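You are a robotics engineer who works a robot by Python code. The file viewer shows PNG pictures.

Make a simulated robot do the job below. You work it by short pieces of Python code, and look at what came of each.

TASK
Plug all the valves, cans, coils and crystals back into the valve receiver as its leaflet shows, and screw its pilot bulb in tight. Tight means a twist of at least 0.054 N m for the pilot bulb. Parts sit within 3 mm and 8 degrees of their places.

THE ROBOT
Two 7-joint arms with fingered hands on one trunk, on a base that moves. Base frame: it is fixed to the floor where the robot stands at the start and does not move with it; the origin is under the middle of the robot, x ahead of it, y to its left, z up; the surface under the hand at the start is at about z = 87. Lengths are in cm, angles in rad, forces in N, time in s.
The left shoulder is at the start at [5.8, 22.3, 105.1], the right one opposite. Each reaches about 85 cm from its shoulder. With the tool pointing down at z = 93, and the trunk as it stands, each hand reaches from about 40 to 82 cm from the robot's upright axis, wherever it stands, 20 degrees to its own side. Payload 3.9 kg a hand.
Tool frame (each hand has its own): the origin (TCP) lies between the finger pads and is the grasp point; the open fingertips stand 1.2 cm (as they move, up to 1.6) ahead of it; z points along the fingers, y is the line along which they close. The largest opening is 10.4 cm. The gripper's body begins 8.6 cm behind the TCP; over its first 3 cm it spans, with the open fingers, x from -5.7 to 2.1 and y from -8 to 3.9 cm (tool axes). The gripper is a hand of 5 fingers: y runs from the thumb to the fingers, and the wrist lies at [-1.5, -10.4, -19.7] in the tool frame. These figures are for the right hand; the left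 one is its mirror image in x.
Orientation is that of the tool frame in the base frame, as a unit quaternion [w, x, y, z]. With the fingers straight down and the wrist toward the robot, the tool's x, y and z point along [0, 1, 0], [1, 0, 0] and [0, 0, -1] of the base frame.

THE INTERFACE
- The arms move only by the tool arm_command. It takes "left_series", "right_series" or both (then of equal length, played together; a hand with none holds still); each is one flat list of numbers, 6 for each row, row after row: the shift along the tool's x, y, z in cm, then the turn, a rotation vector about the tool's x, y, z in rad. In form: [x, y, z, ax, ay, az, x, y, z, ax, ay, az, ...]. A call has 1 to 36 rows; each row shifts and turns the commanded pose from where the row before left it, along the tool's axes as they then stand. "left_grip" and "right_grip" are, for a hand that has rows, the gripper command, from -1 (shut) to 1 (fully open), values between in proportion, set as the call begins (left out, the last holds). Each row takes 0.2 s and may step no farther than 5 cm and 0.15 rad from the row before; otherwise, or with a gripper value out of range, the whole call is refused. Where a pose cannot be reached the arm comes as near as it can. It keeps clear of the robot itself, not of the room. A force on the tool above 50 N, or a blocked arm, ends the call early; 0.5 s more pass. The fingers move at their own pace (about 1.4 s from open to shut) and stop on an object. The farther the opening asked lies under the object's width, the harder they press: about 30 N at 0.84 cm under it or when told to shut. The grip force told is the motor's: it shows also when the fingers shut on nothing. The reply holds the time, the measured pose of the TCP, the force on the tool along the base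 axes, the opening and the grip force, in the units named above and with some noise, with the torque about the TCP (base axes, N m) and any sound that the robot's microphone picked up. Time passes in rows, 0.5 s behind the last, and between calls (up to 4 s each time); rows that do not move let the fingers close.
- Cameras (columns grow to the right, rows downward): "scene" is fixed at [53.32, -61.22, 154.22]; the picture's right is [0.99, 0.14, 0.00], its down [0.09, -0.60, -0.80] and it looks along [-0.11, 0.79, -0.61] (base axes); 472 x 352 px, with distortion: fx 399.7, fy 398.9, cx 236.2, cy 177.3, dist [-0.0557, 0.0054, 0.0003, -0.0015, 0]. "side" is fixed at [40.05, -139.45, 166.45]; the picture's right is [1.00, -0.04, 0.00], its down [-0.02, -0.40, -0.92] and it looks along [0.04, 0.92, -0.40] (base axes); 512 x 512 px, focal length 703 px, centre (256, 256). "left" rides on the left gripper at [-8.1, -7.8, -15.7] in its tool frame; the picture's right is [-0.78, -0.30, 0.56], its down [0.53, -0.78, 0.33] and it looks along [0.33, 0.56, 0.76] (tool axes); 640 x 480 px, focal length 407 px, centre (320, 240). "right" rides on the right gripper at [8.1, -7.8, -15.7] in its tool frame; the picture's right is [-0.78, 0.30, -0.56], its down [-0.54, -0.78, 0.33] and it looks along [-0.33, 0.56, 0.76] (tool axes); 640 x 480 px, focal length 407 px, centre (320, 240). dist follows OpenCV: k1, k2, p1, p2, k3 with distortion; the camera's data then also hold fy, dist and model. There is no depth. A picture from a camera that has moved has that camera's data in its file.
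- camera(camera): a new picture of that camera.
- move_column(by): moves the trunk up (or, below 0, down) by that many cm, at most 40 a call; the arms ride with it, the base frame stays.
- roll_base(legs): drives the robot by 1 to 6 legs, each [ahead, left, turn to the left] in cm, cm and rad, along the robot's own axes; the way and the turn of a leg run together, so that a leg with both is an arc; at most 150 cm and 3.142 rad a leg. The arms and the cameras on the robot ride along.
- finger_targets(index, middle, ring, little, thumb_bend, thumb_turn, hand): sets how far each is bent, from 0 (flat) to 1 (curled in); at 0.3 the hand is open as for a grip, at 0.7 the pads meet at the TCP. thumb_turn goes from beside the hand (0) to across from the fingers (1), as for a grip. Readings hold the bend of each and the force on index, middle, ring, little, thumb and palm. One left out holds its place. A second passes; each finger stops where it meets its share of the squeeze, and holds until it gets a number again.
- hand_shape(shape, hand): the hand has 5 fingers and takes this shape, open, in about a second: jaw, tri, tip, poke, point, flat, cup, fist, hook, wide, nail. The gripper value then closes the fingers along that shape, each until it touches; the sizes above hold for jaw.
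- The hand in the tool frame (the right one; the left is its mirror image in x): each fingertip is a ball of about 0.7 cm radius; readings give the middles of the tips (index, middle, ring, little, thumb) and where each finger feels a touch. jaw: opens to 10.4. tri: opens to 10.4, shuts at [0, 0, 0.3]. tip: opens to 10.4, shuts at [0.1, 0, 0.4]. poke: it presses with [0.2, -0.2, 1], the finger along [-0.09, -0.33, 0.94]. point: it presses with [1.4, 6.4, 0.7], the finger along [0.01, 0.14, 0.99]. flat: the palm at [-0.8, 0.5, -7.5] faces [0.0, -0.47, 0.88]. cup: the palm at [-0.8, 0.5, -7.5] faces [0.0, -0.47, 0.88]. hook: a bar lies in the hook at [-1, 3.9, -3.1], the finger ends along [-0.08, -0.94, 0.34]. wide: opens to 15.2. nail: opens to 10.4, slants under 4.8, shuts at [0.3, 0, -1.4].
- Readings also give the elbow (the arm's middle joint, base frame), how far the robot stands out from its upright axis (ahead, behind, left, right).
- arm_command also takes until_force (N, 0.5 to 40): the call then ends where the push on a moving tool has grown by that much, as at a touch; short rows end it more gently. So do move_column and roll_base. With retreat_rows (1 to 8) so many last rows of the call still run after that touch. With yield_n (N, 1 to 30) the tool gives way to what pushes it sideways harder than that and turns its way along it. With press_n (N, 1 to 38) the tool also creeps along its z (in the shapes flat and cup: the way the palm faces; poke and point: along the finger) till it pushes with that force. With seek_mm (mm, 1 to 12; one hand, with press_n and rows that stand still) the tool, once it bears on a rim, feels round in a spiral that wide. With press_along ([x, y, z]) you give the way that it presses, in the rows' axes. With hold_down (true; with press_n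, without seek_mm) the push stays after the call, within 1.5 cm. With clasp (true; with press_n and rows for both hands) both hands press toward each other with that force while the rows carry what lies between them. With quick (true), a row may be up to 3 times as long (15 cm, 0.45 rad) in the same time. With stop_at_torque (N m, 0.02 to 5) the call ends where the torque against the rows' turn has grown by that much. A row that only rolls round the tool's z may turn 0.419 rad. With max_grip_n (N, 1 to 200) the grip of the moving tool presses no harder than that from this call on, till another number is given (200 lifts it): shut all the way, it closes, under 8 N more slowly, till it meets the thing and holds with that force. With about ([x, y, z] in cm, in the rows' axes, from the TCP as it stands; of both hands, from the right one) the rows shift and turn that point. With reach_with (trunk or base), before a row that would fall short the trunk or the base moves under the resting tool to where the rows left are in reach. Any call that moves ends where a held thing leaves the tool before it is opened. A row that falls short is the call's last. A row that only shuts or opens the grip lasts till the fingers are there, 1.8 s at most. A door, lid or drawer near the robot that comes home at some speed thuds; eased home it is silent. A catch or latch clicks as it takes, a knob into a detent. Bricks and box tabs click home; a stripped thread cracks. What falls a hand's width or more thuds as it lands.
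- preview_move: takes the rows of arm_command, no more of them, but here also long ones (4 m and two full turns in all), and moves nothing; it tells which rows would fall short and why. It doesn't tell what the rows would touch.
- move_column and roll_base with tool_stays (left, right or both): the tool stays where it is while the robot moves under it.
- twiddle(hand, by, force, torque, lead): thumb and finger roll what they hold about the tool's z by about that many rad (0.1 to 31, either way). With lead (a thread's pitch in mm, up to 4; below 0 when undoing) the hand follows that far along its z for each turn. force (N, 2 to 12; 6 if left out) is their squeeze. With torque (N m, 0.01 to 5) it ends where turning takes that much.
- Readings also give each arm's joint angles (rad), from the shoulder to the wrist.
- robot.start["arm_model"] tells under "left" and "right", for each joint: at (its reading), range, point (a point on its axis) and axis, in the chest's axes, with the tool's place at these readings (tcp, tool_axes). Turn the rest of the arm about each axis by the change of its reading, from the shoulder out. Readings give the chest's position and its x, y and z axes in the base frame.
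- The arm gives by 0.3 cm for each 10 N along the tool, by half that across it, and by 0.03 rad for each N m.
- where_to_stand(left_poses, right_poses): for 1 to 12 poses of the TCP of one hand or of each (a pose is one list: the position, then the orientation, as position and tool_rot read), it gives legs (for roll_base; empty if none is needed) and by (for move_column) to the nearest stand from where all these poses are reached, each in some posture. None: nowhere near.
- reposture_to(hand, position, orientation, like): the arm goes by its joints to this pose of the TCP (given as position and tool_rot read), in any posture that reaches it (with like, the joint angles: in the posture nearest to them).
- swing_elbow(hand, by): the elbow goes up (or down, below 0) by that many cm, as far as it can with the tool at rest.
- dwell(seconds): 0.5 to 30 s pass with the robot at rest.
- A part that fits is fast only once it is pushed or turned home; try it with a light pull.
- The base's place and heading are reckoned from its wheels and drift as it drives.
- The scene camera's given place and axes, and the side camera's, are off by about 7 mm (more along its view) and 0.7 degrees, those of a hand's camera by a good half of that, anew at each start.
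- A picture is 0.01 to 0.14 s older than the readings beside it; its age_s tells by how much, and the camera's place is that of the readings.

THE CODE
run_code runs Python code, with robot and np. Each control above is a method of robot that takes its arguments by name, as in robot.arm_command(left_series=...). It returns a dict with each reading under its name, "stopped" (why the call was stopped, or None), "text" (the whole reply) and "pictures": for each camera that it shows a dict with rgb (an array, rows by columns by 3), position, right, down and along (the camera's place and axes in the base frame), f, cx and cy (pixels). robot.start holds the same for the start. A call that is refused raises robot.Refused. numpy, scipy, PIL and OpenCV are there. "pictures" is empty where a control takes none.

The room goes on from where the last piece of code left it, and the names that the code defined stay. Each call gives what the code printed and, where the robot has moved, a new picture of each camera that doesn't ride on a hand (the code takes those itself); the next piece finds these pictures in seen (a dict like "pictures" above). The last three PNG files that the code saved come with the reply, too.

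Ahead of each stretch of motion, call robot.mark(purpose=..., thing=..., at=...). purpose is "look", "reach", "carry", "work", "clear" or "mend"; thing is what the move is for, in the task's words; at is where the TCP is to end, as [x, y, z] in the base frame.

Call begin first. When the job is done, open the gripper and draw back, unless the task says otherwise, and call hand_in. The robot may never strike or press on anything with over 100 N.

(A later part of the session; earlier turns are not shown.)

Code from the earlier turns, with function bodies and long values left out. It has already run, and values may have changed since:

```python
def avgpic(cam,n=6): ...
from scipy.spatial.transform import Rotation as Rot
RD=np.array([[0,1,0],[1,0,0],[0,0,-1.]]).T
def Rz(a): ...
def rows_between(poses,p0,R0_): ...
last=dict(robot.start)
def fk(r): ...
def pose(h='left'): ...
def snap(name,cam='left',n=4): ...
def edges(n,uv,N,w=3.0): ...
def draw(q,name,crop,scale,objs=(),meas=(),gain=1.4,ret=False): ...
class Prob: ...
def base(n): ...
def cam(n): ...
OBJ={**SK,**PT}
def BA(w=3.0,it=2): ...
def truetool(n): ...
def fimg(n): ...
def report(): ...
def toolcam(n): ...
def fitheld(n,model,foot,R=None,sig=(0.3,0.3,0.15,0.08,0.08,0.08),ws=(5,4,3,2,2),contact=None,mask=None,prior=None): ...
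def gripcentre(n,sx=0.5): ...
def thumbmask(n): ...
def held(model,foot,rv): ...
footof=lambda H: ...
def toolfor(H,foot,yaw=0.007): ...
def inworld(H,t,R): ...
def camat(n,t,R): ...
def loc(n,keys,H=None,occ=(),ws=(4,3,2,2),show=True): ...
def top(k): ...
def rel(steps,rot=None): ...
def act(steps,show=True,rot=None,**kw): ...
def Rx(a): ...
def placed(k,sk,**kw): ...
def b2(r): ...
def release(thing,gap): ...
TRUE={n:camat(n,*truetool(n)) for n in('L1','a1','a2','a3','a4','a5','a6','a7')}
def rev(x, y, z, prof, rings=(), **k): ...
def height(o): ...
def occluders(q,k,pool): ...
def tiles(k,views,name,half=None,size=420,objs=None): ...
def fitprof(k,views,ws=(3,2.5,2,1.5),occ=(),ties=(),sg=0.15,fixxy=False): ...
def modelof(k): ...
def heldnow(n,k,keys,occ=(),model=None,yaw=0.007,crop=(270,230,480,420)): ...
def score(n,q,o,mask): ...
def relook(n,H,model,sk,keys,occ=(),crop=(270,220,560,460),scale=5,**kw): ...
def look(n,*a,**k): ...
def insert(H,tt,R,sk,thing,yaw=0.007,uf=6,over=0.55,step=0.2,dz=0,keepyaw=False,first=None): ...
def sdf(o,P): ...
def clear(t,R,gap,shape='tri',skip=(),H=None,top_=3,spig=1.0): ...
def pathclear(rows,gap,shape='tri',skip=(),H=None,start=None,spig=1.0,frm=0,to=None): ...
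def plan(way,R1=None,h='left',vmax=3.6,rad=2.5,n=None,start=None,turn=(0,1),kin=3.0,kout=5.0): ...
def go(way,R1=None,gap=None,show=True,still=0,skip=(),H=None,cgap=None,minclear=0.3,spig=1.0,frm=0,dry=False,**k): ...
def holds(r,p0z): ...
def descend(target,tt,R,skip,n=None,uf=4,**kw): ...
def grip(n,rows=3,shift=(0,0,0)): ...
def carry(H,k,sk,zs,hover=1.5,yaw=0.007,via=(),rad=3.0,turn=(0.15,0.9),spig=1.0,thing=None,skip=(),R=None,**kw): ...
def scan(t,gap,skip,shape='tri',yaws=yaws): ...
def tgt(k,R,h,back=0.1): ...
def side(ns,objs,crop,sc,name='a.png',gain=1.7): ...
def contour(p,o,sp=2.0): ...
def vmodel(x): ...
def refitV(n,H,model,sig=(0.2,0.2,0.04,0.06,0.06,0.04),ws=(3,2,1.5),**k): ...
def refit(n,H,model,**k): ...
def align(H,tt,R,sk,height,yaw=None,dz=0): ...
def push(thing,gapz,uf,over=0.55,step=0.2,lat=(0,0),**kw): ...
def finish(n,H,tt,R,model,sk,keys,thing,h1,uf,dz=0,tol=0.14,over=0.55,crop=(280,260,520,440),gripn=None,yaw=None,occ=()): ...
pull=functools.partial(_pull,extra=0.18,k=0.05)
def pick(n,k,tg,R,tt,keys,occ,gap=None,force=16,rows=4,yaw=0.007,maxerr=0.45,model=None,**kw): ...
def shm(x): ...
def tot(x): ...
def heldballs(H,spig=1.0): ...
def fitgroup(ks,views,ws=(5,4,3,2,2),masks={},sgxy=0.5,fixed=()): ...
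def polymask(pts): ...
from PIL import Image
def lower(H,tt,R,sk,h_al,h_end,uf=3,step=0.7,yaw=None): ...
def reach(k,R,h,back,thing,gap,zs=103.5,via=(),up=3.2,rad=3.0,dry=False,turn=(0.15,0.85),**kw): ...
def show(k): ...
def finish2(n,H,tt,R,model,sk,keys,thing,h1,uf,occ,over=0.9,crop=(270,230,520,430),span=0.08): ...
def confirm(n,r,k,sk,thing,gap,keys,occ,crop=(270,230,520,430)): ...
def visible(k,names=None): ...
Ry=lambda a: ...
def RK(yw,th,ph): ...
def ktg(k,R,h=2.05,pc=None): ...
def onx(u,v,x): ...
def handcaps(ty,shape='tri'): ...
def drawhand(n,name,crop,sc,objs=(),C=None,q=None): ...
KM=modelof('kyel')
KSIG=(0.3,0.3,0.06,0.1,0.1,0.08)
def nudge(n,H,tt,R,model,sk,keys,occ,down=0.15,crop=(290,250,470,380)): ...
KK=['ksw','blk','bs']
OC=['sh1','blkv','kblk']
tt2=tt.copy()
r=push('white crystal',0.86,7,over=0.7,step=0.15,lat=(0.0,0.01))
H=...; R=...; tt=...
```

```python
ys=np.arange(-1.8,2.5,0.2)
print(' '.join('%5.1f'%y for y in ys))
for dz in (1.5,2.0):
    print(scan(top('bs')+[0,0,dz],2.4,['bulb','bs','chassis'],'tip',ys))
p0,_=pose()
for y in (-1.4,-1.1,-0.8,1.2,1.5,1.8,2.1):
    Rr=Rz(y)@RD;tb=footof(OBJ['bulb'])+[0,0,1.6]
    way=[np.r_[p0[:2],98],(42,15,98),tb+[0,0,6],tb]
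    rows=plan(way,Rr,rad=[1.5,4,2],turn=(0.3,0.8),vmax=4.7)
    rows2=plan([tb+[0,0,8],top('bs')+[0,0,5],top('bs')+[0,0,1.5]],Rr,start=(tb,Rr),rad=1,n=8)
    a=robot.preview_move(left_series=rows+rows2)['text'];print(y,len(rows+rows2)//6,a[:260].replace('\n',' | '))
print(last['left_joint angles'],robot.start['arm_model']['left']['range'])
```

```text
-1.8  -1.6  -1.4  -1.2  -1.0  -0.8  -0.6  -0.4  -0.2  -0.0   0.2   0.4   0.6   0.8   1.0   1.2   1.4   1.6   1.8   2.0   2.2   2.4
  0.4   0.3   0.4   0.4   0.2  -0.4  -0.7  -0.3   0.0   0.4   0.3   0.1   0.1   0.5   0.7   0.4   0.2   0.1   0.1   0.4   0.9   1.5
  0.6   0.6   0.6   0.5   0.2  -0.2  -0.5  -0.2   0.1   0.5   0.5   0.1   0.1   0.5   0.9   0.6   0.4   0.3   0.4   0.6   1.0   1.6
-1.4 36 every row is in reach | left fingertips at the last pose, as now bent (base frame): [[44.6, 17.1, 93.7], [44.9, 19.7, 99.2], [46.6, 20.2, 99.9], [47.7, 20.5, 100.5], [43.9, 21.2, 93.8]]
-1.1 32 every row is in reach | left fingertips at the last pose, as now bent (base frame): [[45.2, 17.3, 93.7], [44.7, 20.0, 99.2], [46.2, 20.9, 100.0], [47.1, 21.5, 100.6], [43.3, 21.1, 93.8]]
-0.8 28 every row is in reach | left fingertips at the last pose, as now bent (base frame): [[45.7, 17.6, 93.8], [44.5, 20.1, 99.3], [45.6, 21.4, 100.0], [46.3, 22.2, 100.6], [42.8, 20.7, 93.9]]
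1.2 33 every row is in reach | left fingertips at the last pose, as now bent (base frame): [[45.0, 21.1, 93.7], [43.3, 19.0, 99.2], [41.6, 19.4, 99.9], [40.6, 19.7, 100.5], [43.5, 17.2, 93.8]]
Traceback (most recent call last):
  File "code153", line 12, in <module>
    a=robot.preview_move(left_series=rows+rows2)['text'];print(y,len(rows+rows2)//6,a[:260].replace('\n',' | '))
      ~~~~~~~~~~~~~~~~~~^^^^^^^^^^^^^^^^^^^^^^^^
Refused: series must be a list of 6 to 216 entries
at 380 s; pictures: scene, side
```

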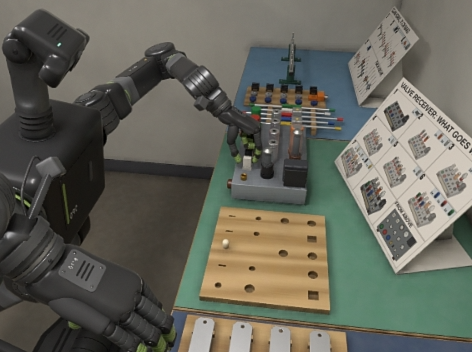

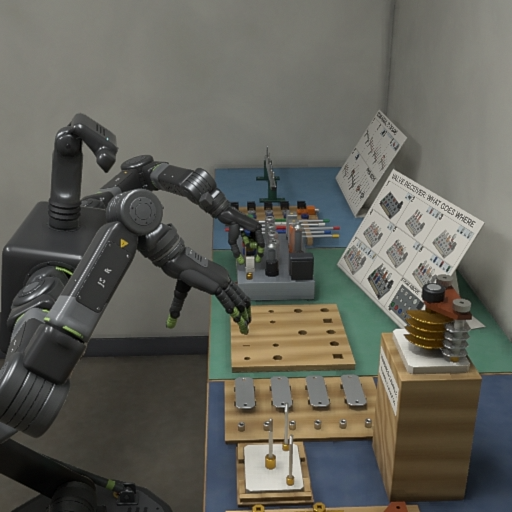

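```python
def twclear(t,yw,gap=1.9,sx=0.6,mirror=False):
    best={}
    for s in (-sx,0,sx):
        C=handcaps(gap/2+0.7,'tip').copy()
        C[:18,0]+=s*np.clip((C[:18,2]+7.6)/8,0,1);C[72:90,0]-=s*np.clip((C[72:90,2]+9)/9.3,0,1)
        if mirror: C[:,0]*=-1
        P=t+C[:,:3]@(Rz(yw)@RD).T
        for k in ('blkv','kwh','kblk','sh1','trafo','ksw'):
            d=sdf(OBJ[k],P)-C[:,3];i=d.argmin();nm=['index','middle','ring','little','thumb','palm'][min(i//18,5)]
            if k not in best or d[i]<best[k][0]: best[k]=(round(float(d[i]),2),k,nm)
    return sorted(best.values())[:2]
t=top('bs')+[0,0,1.7]
for yw in np.arange(-2.2,2.9,0.2): print('%4.1f'%yw,twclear(t,yw),'  R:',twclear(t,yw,mirror=True)[0])
def quat(R): x=Rot.from_matrix(R).as_quat();return [float(v) for v in (x[3],x[0],x[1],x[2])]
tb=footof(OBJ['bulb'])+[0,0,1.6];p0,R0c=pose()
for y in (-2.2,-1.9,-1.6,1.8,2.1,2.4,2.7):
    Rr=Rz(y)@RD;Rm=Rz(y/2)@RD
    rows=rows_between([(np.r_[p0[:2],98],R0c),(np.array([42,10,98.]),Rm),(tb+[0,0,6],Rr),(tb,Rr),(tb+[0,0,8],Rr),(t+[0,0,4],Rr),(t,Rr)],p0,R0c)
    print(y,robot.preview_move(left_series=rows)['text'][:230].replace('\n',' | '))
print(last['left_joint angles'],robot.start['arm_model']['left']['range'])
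```

```text
-2.2 [(0.77, 'kwh', 'thumb'), (1.07, 'blkv', 'thumb')]   R: (0.77, 'kwh', 'thumb')
-2.0 [(0.6, 'kwh', 'thumb'), (1.69, 'blkv', 'thumb')]   R: (0.6, 'kwh', 'thumb')
-1.8 [(0.53, 'kwh', 'thumb'), (1.63, 'blkv', 'little')]   R: (0.53, 'kwh', 'thumb')
-1.6 [(0.55, 'kwh', 'thumb'), (1.09, 'blkv', 'little')]   R: (0.55, 'kwh', 'thumb')
-1.4 [(0.53, 'kwh', 'thumb'), (0.67, 'blkv', 'little')]   R: (0.53, 'kwh', 'thumb')
-1.2 [(0.45, 'blkv', 'little'), (0.57, 'kwh', 'thumb')]   R: (0.57, 'kwh', 'thumb')
-1.0 [(0.17, 'blkv', 'little'), (0.74, 'kwh', 'thumb')]   R: (0.75, 'kwh', 'thumb')
-0.8 [(-0.34, 'blkv', 'little'), (1.09, 'kwh', 'thumb')]   R: (1.11, 'kwh', 'thumb')
-0.6 [(-0.68, 'blkv', 'little'), (1.53, 'kwh', 'thumb')]   R: (1.57, 'kwh', 'thumb')
-0.4 [(-0.29, 'blkv', 'little'), (1.95, 'kwh', 'thumb')]   R: (1.55, 'blkv', 'index')
-0.2 [(0.05, 'blkv', 'ring'), (2.31, 'kwh', 'thumb')]   R: (0.85, 'blkv', 'index')
 0.0 [(0.4, 'blkv', 'middle'), (2.55, 'kwh', 'ring')]   R: (0.32, 'blkv', 'index')
 0.2 [(0.33, 'blkv', 'index'), (2.31, 'kwh', 'index')]   R: (0.08, 'blkv', 'index')
 0.4 [(0.14, 'blkv', 'index'), (1.92, 'kwh', 'index')]   R: (0.14, 'blkv', 'index')
 0.6 [(0.08, 'blkv', 'index'), (1.43, 'kwh', 'index')]   R: (0.34, 'blkv', 'index')
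 0.8 [(0.33, 'blkv', 'index'), (0.96, 'kwh', 'index')]   R: (0.4, 'blkv', 'middle')
 1.0 [(0.62, 'kwh', 'index'), (0.87, 'blkv', 'index')]   R: (0.04, 'blkv', 'ring')
 1.2 [(0.42, 'kwh', 'index'), (1.56, 'blkv', 'index')]   R: (-0.31, 'blkv', 'little')
 1.4 [(0.32, 'kwh', 'index'), (1.91, 'ksw', 'index')]   R: (-0.68, 'blkv', 'little')
 1.6 [(0.32, 'kwh', 'index'), (1.96, 'ksw', 'index')]   R: (-0.33, 'blkv', 'little')
 1.8 [(0.26, 'kwh', 'index'), (1.89, 'ksw', 'index')]   R: (0.18, 'blkv', 'little')
 2.0 [(0.31, 'kwh', 'index'), (1.88, 'ksw', 'index')]   R: (0.45, 'blkv', 'little')
 2.2 [(0.58, 'kwh', 'index'), (1.93, 'ksw', 'index')]   R: (0.68, 'blkv', 'little')
 2.4 [(1.06, 'kwh', 'index'), (2.03, 'ksw', 'index')]   R: (1.1, 'blkv', 'little')
 2.6 [(1.6, 'kwh', 'index'), (2.21, 'ksw', 'index')]   R: (1.64, 'blkv', 'little')
 2.8 [(1.84, 'blkv', 'thumb'), (2.09, 'kwh', 'index')]   R: (1.68, 'blkv', 'thumb')
-2.2 every row is in reach | left fingertips at the last pose, as now bent (base frame): [[43.0, 17.5, 93.9], [45.2, 19.1, 99.4], [46.7, 18.2, 100.1], [47.6, 17.6, 100.7], [45.5, 20.9, 94.0]]
-1.9 every row is in reach | left fingertips at the last pose, as now bent (base frame): [[43.6, 17.2, 93.9], [45.1, 19.3, 99.4], [46.8, 19.0, 100.1], [47.9, 18.7, 100.7], [44.9, 21.1, 94.0]]
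-1.6 every row is in reach | left fingertips at the last pose, as now bent (base frame): [[44.2, 17.1, 93.9], [45.0, 19.6, 99.4], [46.7, 19.7, 100.1], [47.8, 19.8, 100.7], [44.3, 21.2, 94.0]]
1.8 every row is in reach | left fingertips at the last pose, as now bent (base frame): [[43.8, 21.2, 93.9], [43.6, 18.5, 99.4], [41.9, 17.9, 100.1], [40.9, 17.6, 100.7], [44.7, 17.1, 94.0]]
2.1 left hand would fall short: row 3, 4, 5 (row 3: the arm would meet the robot's body; short by 0.8 cm and 0.07 rad; another posture of the arm reaches the last pose; with reach_with the robot looks for a place from which the rows a
2.4 left hand would fall short: row 3, 4, 5, 6, 7 (row 3: the arm would meet the robot's body; short by 2.4 cm and 0.262 rad; another posture of the arm reaches the last pose; with reach_with the robot looks for a place from which the
2.7 left hand would fall short: row 3, 4, 5, 6, 7 (row 3: joint 7 at its end (1 is at the shoulder); short by 3.9 cm and 0.454 rad; another posture of the arm reaches the last pose; with reach_with the robot looks for a place from whi
[2.019, 1.339, -1.6, 2.353, 1.213, -1.159, 1.215] [[-1.15192, 2.96706], [-0.40143, 2.56563], [-2.56563, 2.56563], [0.03491, 2.51327], [-2.86234, 2.86234], [-2.00713, 2.00713], [-3.00197, 3.00197]]
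at 380 s; pictures: scene, side
```

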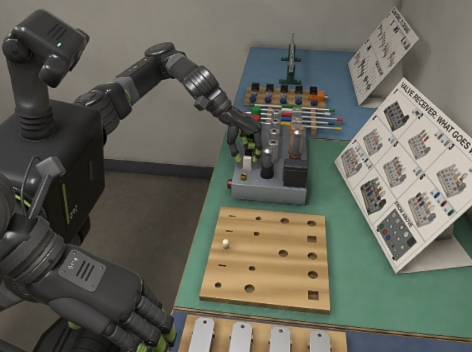

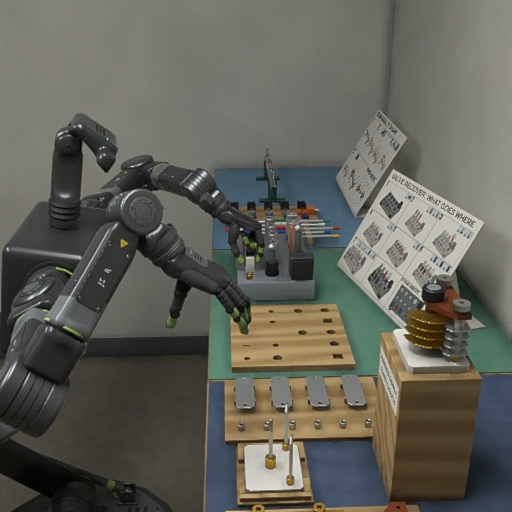

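```python
RBU=Rz(-1.47)@RD;PCB=np.array([0.0,-0.05,0.37]);tg=ktg('bulb',RBU,1.25,PCB)
robot.mark(purpose='reach',thing='pilot bulb',at=list(tg))
p0,_=pose();way=[np.r_[p0[:2],98.6],(42.0,17,98.6),tg+[0,0,7],tg+[0,0,2.4]]
rows=go(way,RBU,gap=2.7,rad=[1.5,4,3],turn=(0.3,0.9),skip=['kwh','ksw'],minclear=0.6,dry=True)
r=go(way,RBU,gap=2.7,rad=[1.5,4,3],turn=(0.3,0.9),skip=['kwh','ksw'],minclear=0.6)
print(r['left_elbow'],r['left_joint angles'])
snap('u1');tt,R=loc('u1',['bulb'],occ=['bulb']);TRUE['u1']=camat('u1',tt,R);print(tg-tt)
draw(TRUE['u1'],'a.png',(260,220,460,400),6,[OBJ[k] for k in ['bulb']])
```

```text
rows 23 clear [(0.87, 'blkv', 0), (1.48, 'bulb', 22), (1.91, 'sh1', 0), (1.97, 'kblk', 0)]
rows 23 clear [(0.87, 'blkv', 0), (1.48, 'bulb', 22), (1.91, 'sh1', 0), (1.97, 'kblk', 0)]
t 386.3 pos [42.74, -1.5, 91.25] rot [ 0.005  0.002 -1.471] F [-0.4, 0.9, 0.4] meanF None M [-0.02, 0.01, 0.03] gap 2.65 grip 0.1 ff [0.1, 0.1, 0.1, 0.0, 0.0, 0.0] | heard: None | stop: None
[34.31, 38.1, 108.63] [1.824, 0.56, -1.51, 1.894, 1.773, -1.016, -0.155]
loc u1 true-read [-0.07  0.02 -0.03] [-0.0001  0.      0.    ] 39
[ 0.11124004  0.10308088 -2.11882243]
at 386 s; pictures: scene, side, a.png
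```

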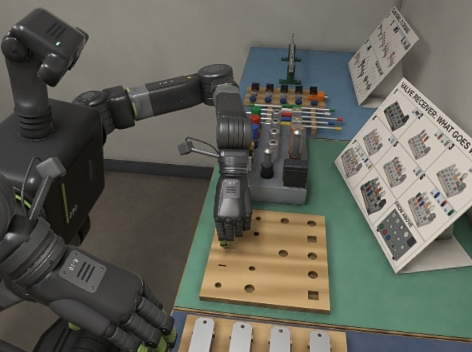

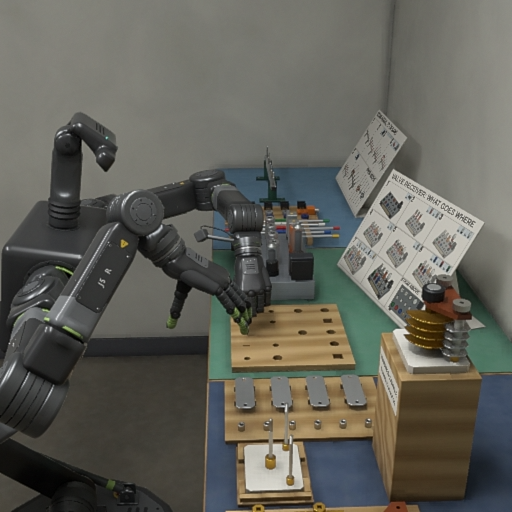

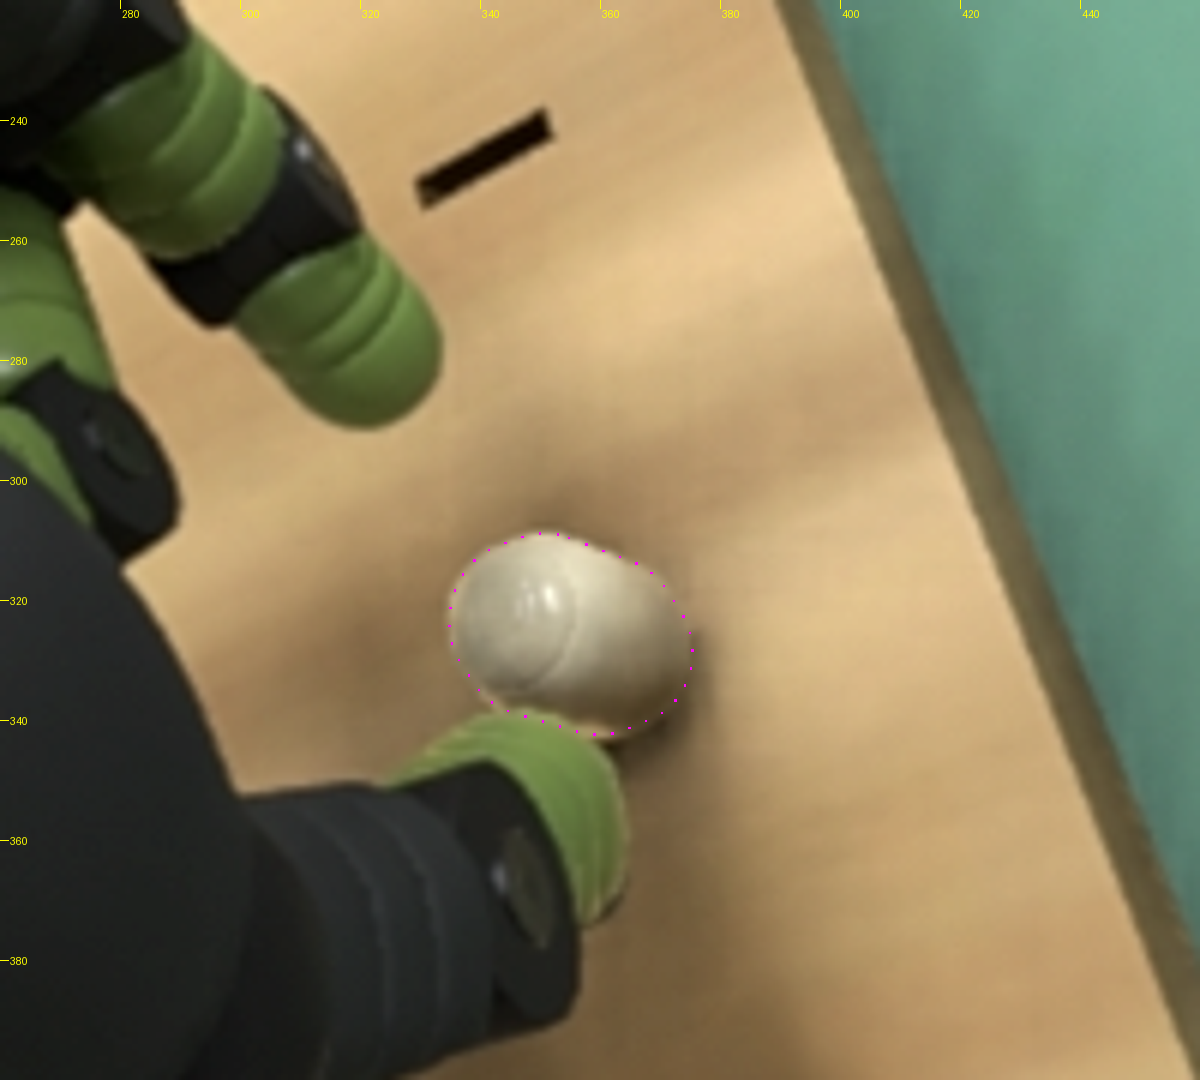

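```python
fitprof('bulb',['k1','k2a','o2a','q0','q1','q2a','t1','u1'],ws=(1.5,1.2,1.2),sg=0.1)
tiles('bulb',['k1','q0','q1','q2a','t1','u1'],'a.png',half=32)
tt,R=loc('u1',['bulb'],occ=['bulb']);tg=ktg('bulb',RBU,1.28,PCB);print(tg-tt)
BM=modelof('bulb')
r=descend(tg,tt,RBU,['bulb']);assert not r['stopped']
snap('u2a');t2,R2=loc('u2a',['bulb'],occ=['bulb']);e=tg-t2;print('to go',e.round(2));TRUE['u2a']=camat('u2a',t2,R2)
draw(TRUE['u2a'],'b.png',(260,220,460,400),6,[OBJ[k] for k in ['bulb']])
```

```text
bulb [42.77 -1.34] [[0.0, 0.59], [0.43, 0.75], [1.7, 0.72], [2.09, 0.58], [2.37, 0.23]]
loc u1 true-read [-0.07  0.02 -0.03] [-0.0001  0.      0.    ] 39
[ 0.10264092  0.09453992 -2.08742715]
rows 4 clear [(0.56, 'board', 3), (13.7, 'chassis', 3), (15.2, 'bs', 3), (15.49, 'trafo', 3)]
t 387.8 pos [42.74, -1.26, 89.29] rot [ 0.    -0.003 -1.475] F [-0.3, -0.8, 0.2] meanF None M [-0.02, 0.02, 0.02] gap 2.65 grip 0.0 ff [0.0, 0.0, 0.0, 0.1, 0.1, 0.0] | heard: None | stop: None
loc u2a true-read [-0.   -0.02 -0.04] [-0.0001 -0.0001  0.    ] 58
to go [ 0.04 -0.11 -0.13]
at 388 s; pictures: scene, side, a.png, b.png
```

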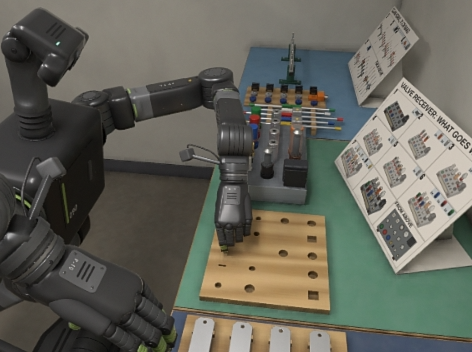

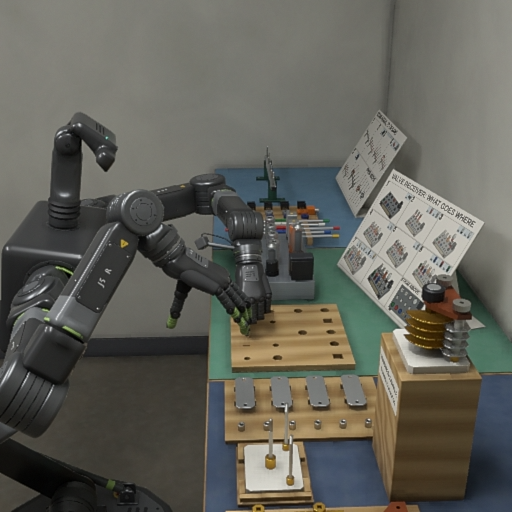

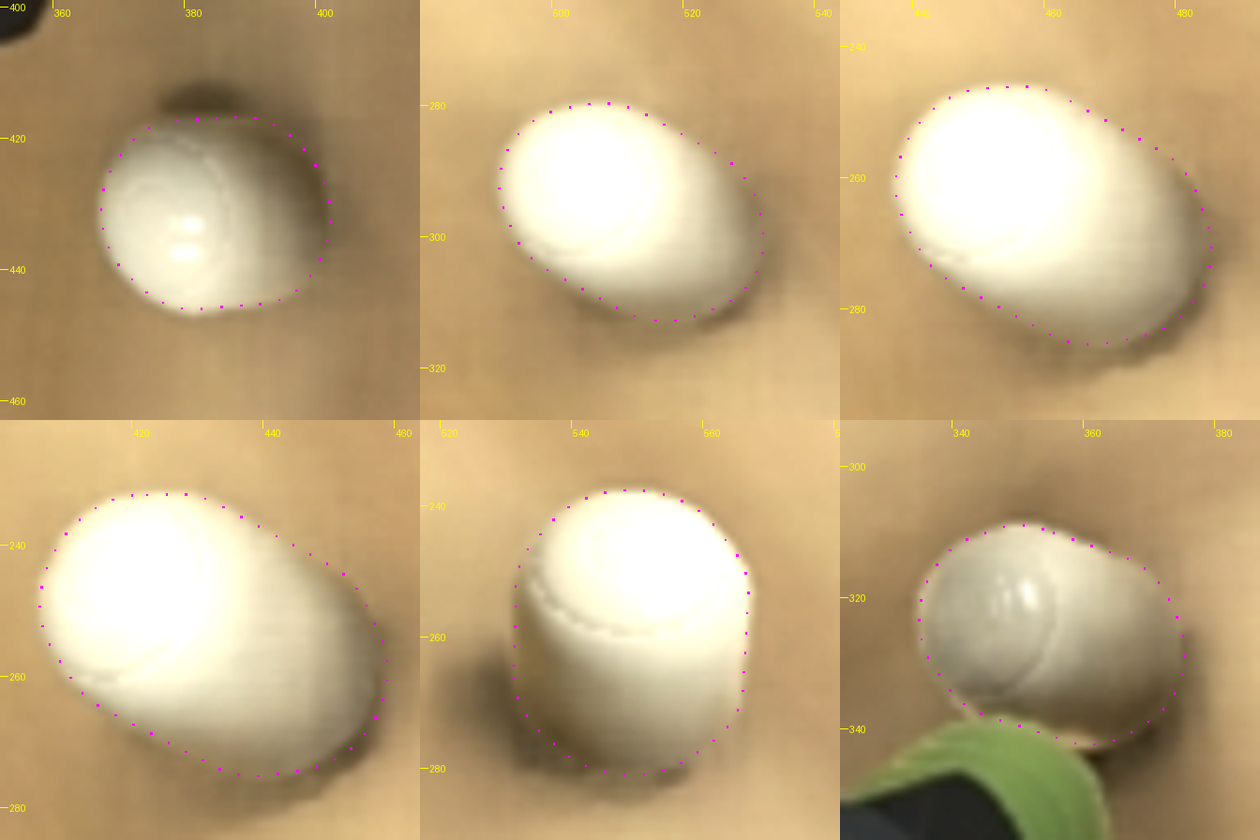

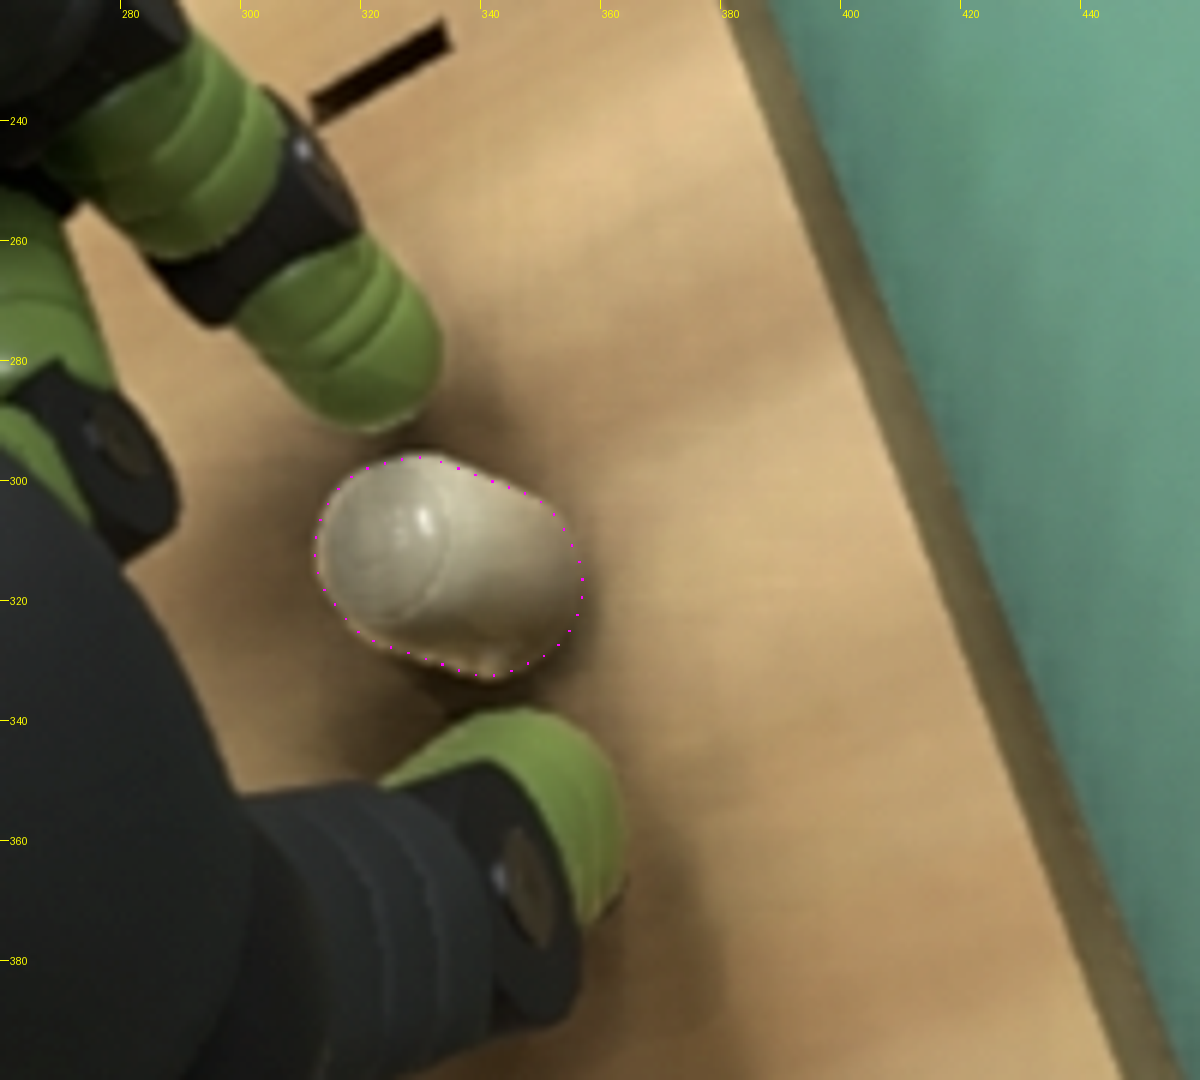

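```python
grip(9,4,(0.03,-0.08,-0.12))
H=heldnow('u2b','bulb',[],model=BM,yaw=0.0,crop=(280,250,400,370))
```

```text
t 389.1 pos [42.75, -1.15, 89.09] rot [ 0.    -0.003 -1.475] F [0.3, -0.7, 0.6] meanF [0.0, -0.45, 0.15] M [0.0, 0.0, -0.01] gap 1.34 grip 8.8 ff [7.8, 0.0, 0.0, 0.1, 7.4, 0.0] | heard: None | stop: None
tips [[-0.17, 1.09, 0.32], [0.84, -0.38, -5.06], [2.46, -0.72, -5.88], [3.61, -0.83, -6.47], [0.0, -1.39, 0.25]] [[-0.13, 0.6, 0.42], None, None, None, [-0.01, -0.91, 0.18]]
foot expected [0.   0.18 1.61] fit [ 0.06 -0.06  1.61] [-0.043 -0.026  0.   ]
at 389 s; pictures: scene, side, b.png
```

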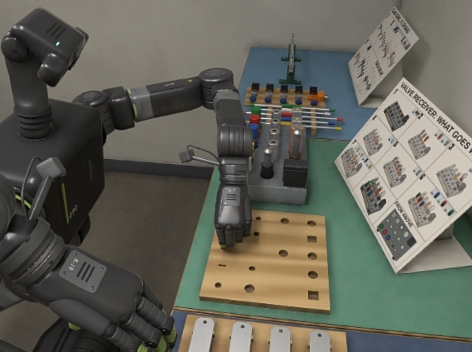

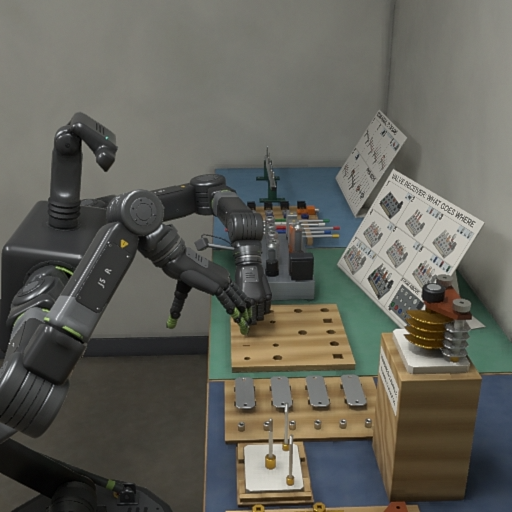

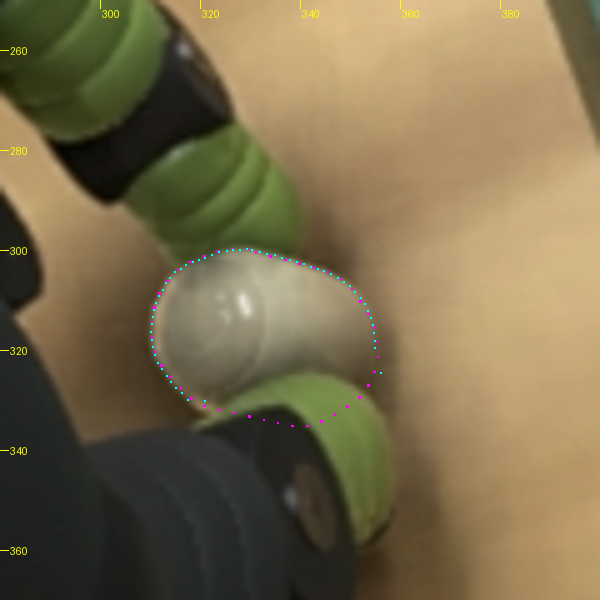

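```python
p0,_=pose();t=top('bs')+[0,0,1.9]-RBU@footof(H)
robot.mark(purpose='carry',thing='pilot bulb',at=list(t-[0,0,1.5]))
way=[np.r_[p0[:2],98.5],np.r_[t[0]-0.3,t[1]-0.5,98.5],t]
r=go(way,RBU,rad=[4,1.5],H=H,skip=['bulb','board','bs'],spig=1.2,minclear=0.6)
print(r['left_fingertips'])
KK=['bs','blk','kwh'];OC=['blkv','kwh']
H,tt,R=look('u3',H,BM,'bs',KK,OC,span=0.05,ws=(2,1.5),crop=(200,200,460,440),scale=5,sig=(0.15,0.15,0.05,0.06,0.06,0.01))
TRUE['u3']=camat('u3',tt,R)
draw(TRUE['u3'],'b.png',(295,280,405,360),10,[],gain=1.6)
```

```text
rows 13 clear [(1.63, 'blkv', 12), (1.72, 'kwh', 12), (1.88, 'chassis', 12), (3.53, 'ksw', 12)]
t 392.2 pos [44.51, 18.97, 96.19] rot [ 0.005  0.005 -1.473] F [-0.1, 0.3, 0.4] meanF None M [-0.01, 0.0, 0.02] gap 1.0 grip 8.7 ff [8.2, 0.0, 0.0, 0.0, 8.3, 0.0] | heard: None | stop: None
[[-0.1, 1.02, 0.29], [0.77, -0.2, -5.84], [2.48, -0.45, -6.55], [3.76, -0.55, -6.96], [0.04, -1.46, 0.18]]
held [ 0.08 -0.05  1.61] moved [ 0.02  0.01 -0.  ] [-0.018  0.02   0.   ] score 5.94
loc u3 true-read [-0.    0.02  0.04] [-0.0015 -0.0012  0.0005] 171
foot - socket [ 0.36 -0.09  1.9 ] tilt [-0.055  0.001  0.002]
at 392 s; pictures: scene, side, a.png, b.png
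```

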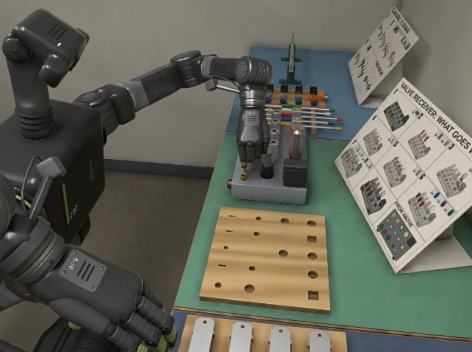

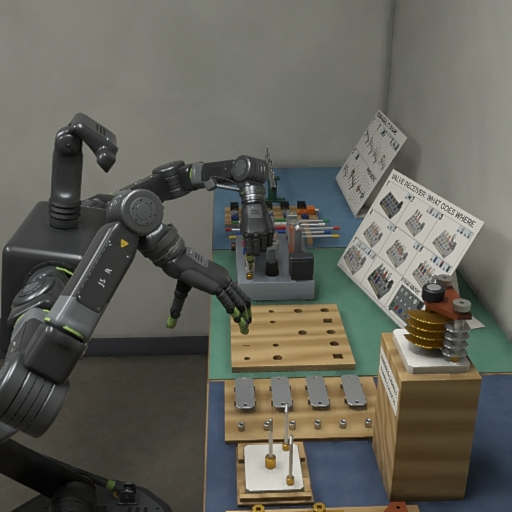

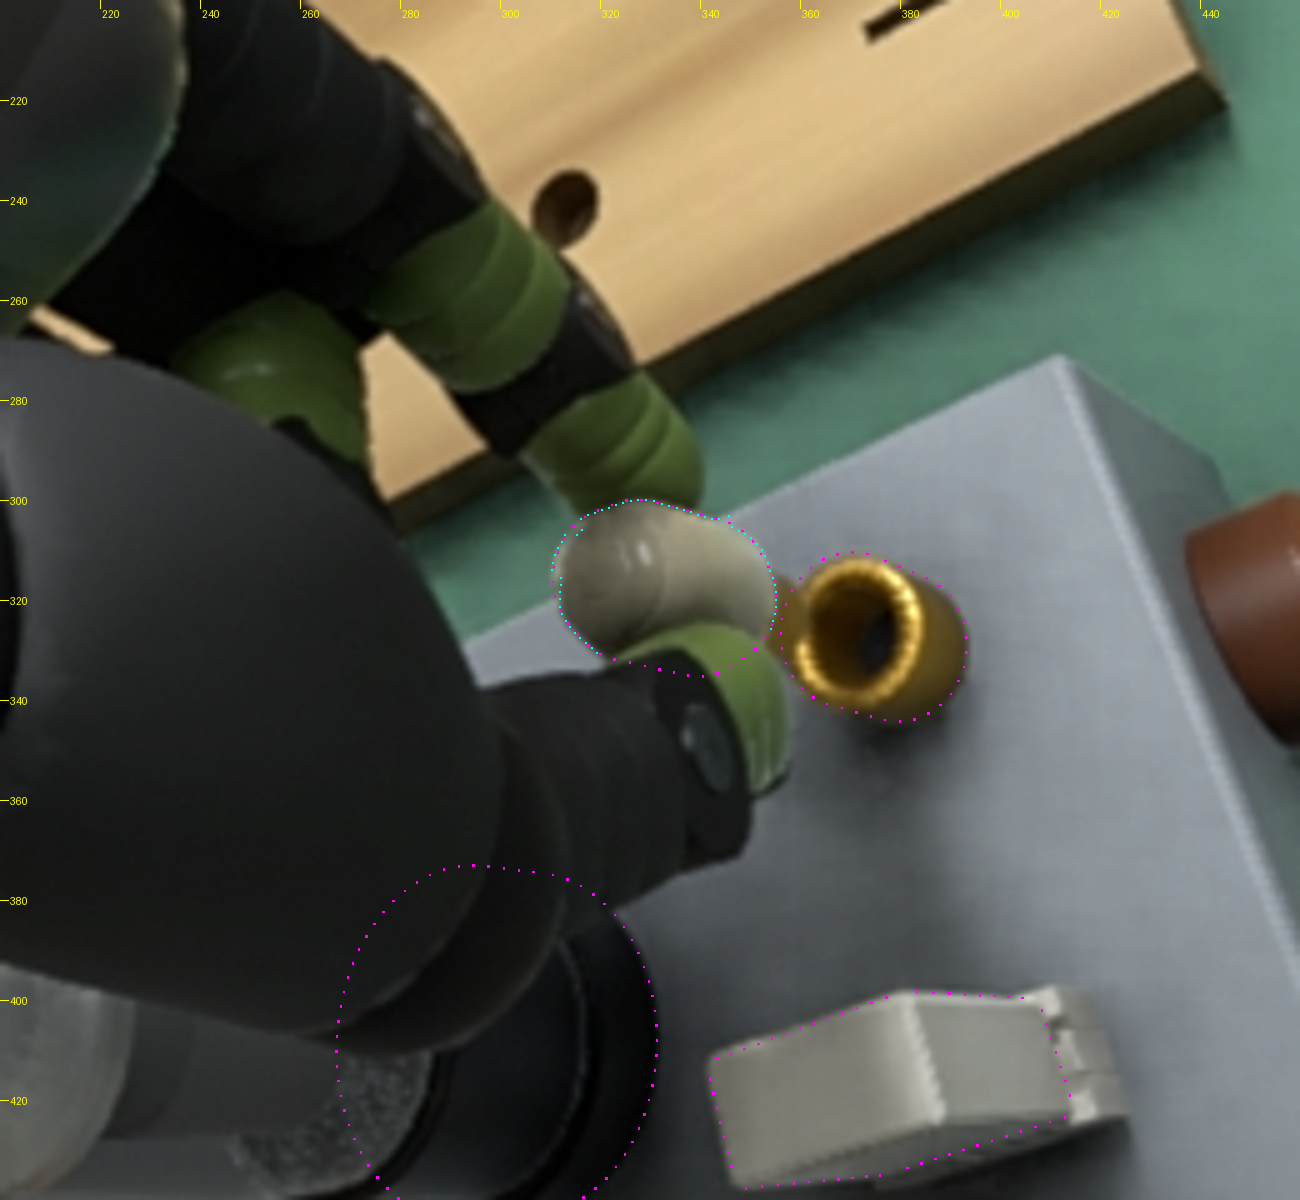

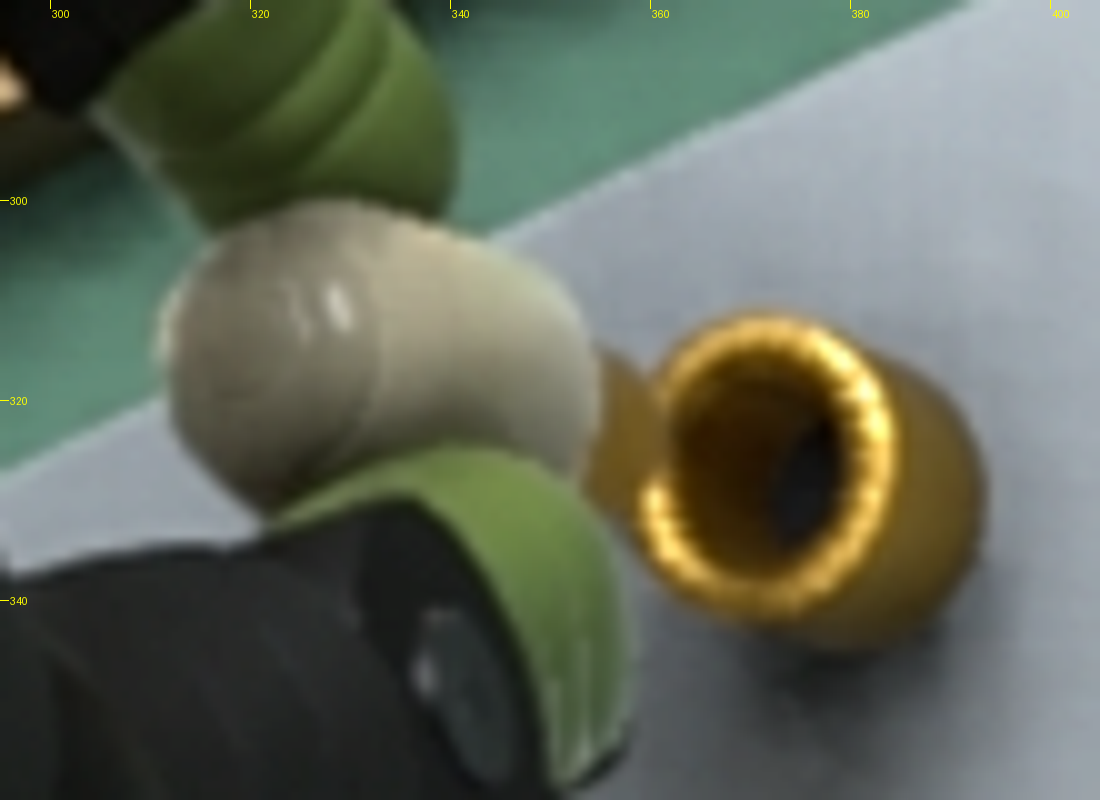

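```python
def baseof(H,L,r):
    f=footof(H)-H['R'][:,2]*L;return dict(k='rev',a=2*r,h=L,x=f[0],y=f[1],z=f[2],R=H['R'])
H0=dict(H,R=RBU.T@Rz(0),x=-0.0,y=-0.13)
side(['u3']*4,[[H,baseof(H,0.8,0.46)],[H,baseof(H,1.0,0.46)],[H0,baseof(H0,0.8,0.46)],[H0,baseof(H0,1.0,0.46)]],(305,290,375,345),5,'a.png',gain=1.6)
A=Image.open('a.png');w=A.width//2;W=Image.new('RGB',(w,A.height*2));W.paste(A.crop((0,0,w,A.height)),(0,0));W.paste(A.crop((w,0,2*w,A.height)),(0,A.height));W.resize((W.width*2,W.height*2),Image.BICUBIC).save('a.png')
p=avgpic('side',8);c=np.clip(p['rgb'][235:290,225:280]*1.6,0,255).astype(np.uint8);A=Image.fromarray(c).resize((660,660),Image.BICUBIC)
p=avgpic('scene',8);c=np.clip(p['rgb'][140:195,218:273]*1.6,0,255).astype(np.uint8);B=Image.fromarray(c).resize((660,660),Image.BICUBIC)
W=Image.new('RGB',(1320,660));W.paste(A,(0,0));W.paste(B,(660,0));W.save('b.png')
```

```text
at 392 s; pictures: a.png, b.png
```

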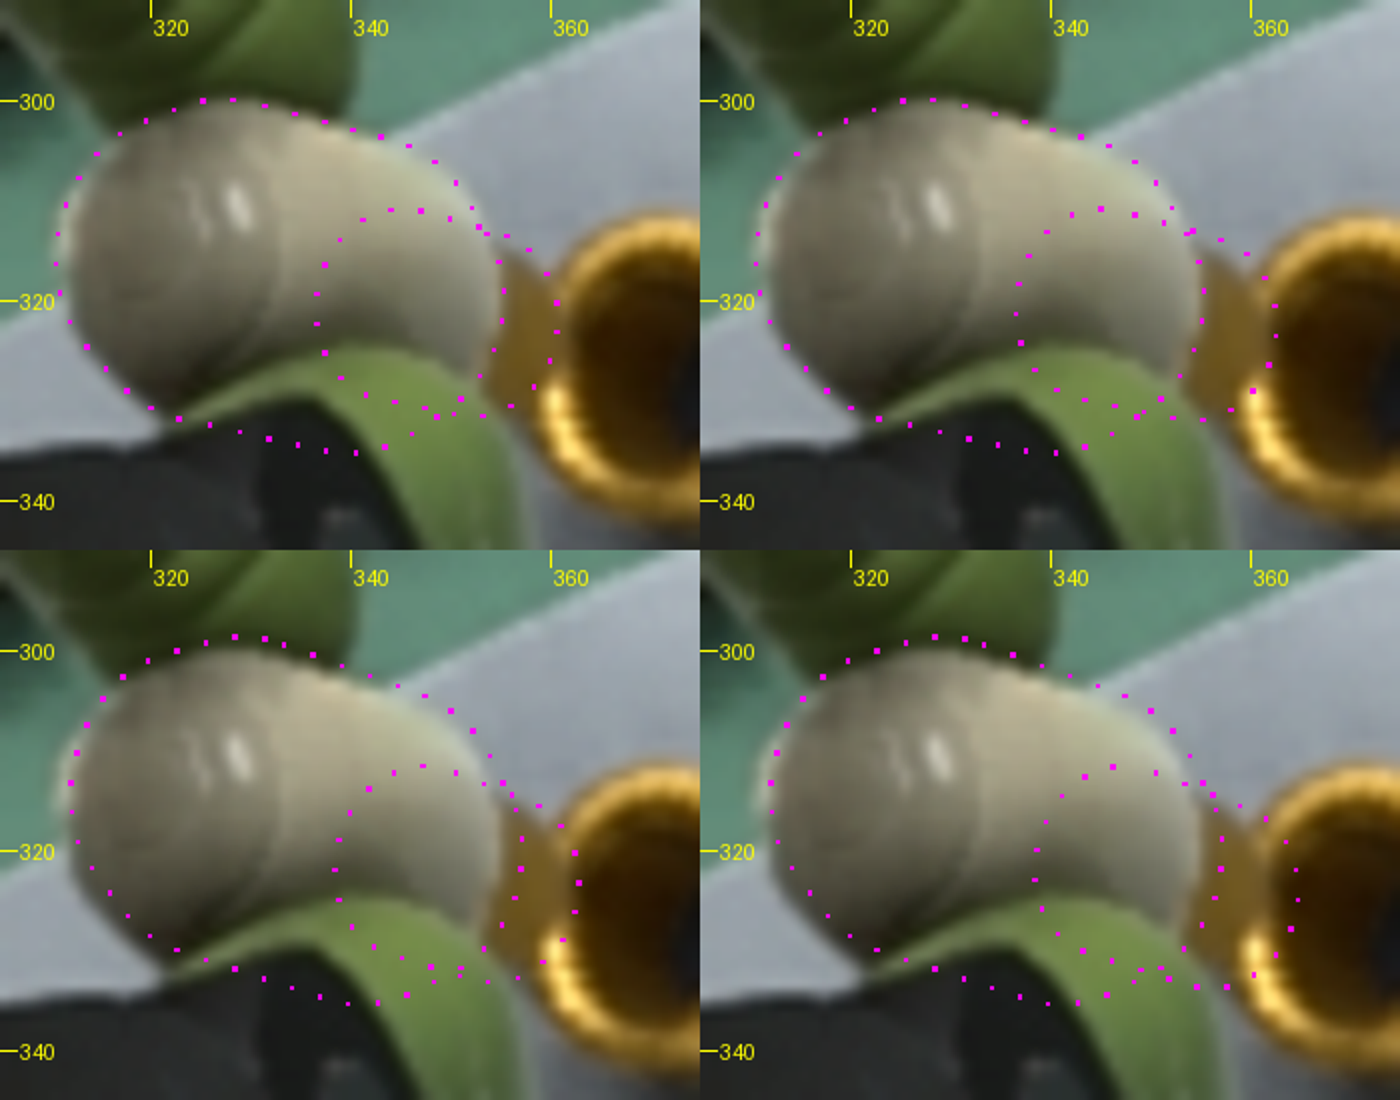

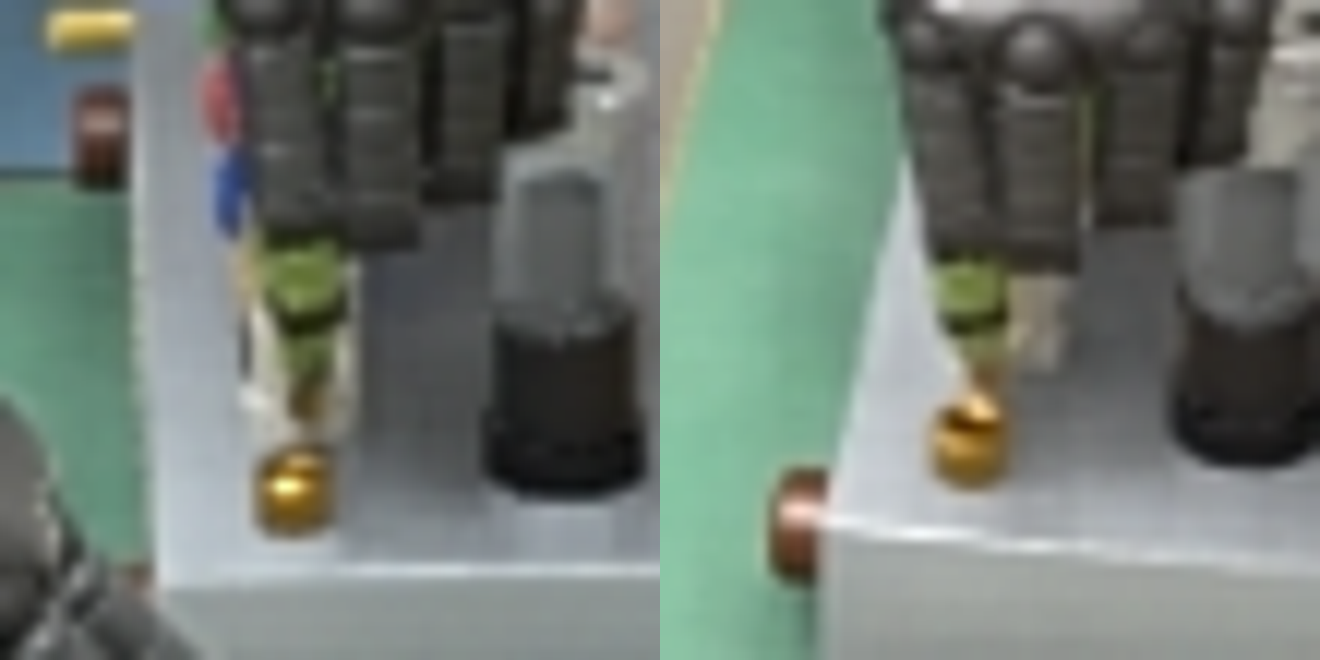

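```python
H=dict(H,x=0.07,y=-0.085,R=Rot.from_rotvec([0.028,0,0]).as_matrix()@H['R'])
Hw=inworld(H,tt,R);tip=footof(Hw)-Hw['R'][:,2]*0.95;e=tip-top('bs');print(e.round(2),Rot.from_matrix(Hw['R']).as_rotvec().round(3))
d=np.array([-e[0]*0.85,-e[1]*0.85,0.22-e[2]])
r=act([d*0.6,d*0.4],until_force=2.5)
snap('u4');tt,R=loc('u4',KK,H,OC);TRUE['u4']=camat('u4',tt,R)
Hw=inworld(H,tt,R);tip=footof(Hw)-Hw['R'][:,2]*0.95;print((tip-top('bs')).round(2))
draw(TRUE['u4'],'a.png',(295,280,405,360),10,[Hw,baseof(Hw,0.95,0.45),OBJ['bs']],gain=1.6)
```

```text
[ 0.34 -0.08  0.95] [-0.027  0.004  0.002]
t 393.0 pos [44.04, 19.06, 95.74] rot [ 0.003  0.003 -1.473] F [1.3, -0.3, 0.4] meanF None M [0.01, 0.0, 0.03] gap 1.02 grip 8.9 ff [8.4, 0.0, 0.0, 0.0, 8.3, 0.1] | heard: None | stop: None
loc u4 true-read [ 0.03  0.03 -0.03] [-0.0014 -0.0009  0.0006] 145
[-0.1   0.02  0.43]
at 393 s; pictures: scene, side, a.png
```

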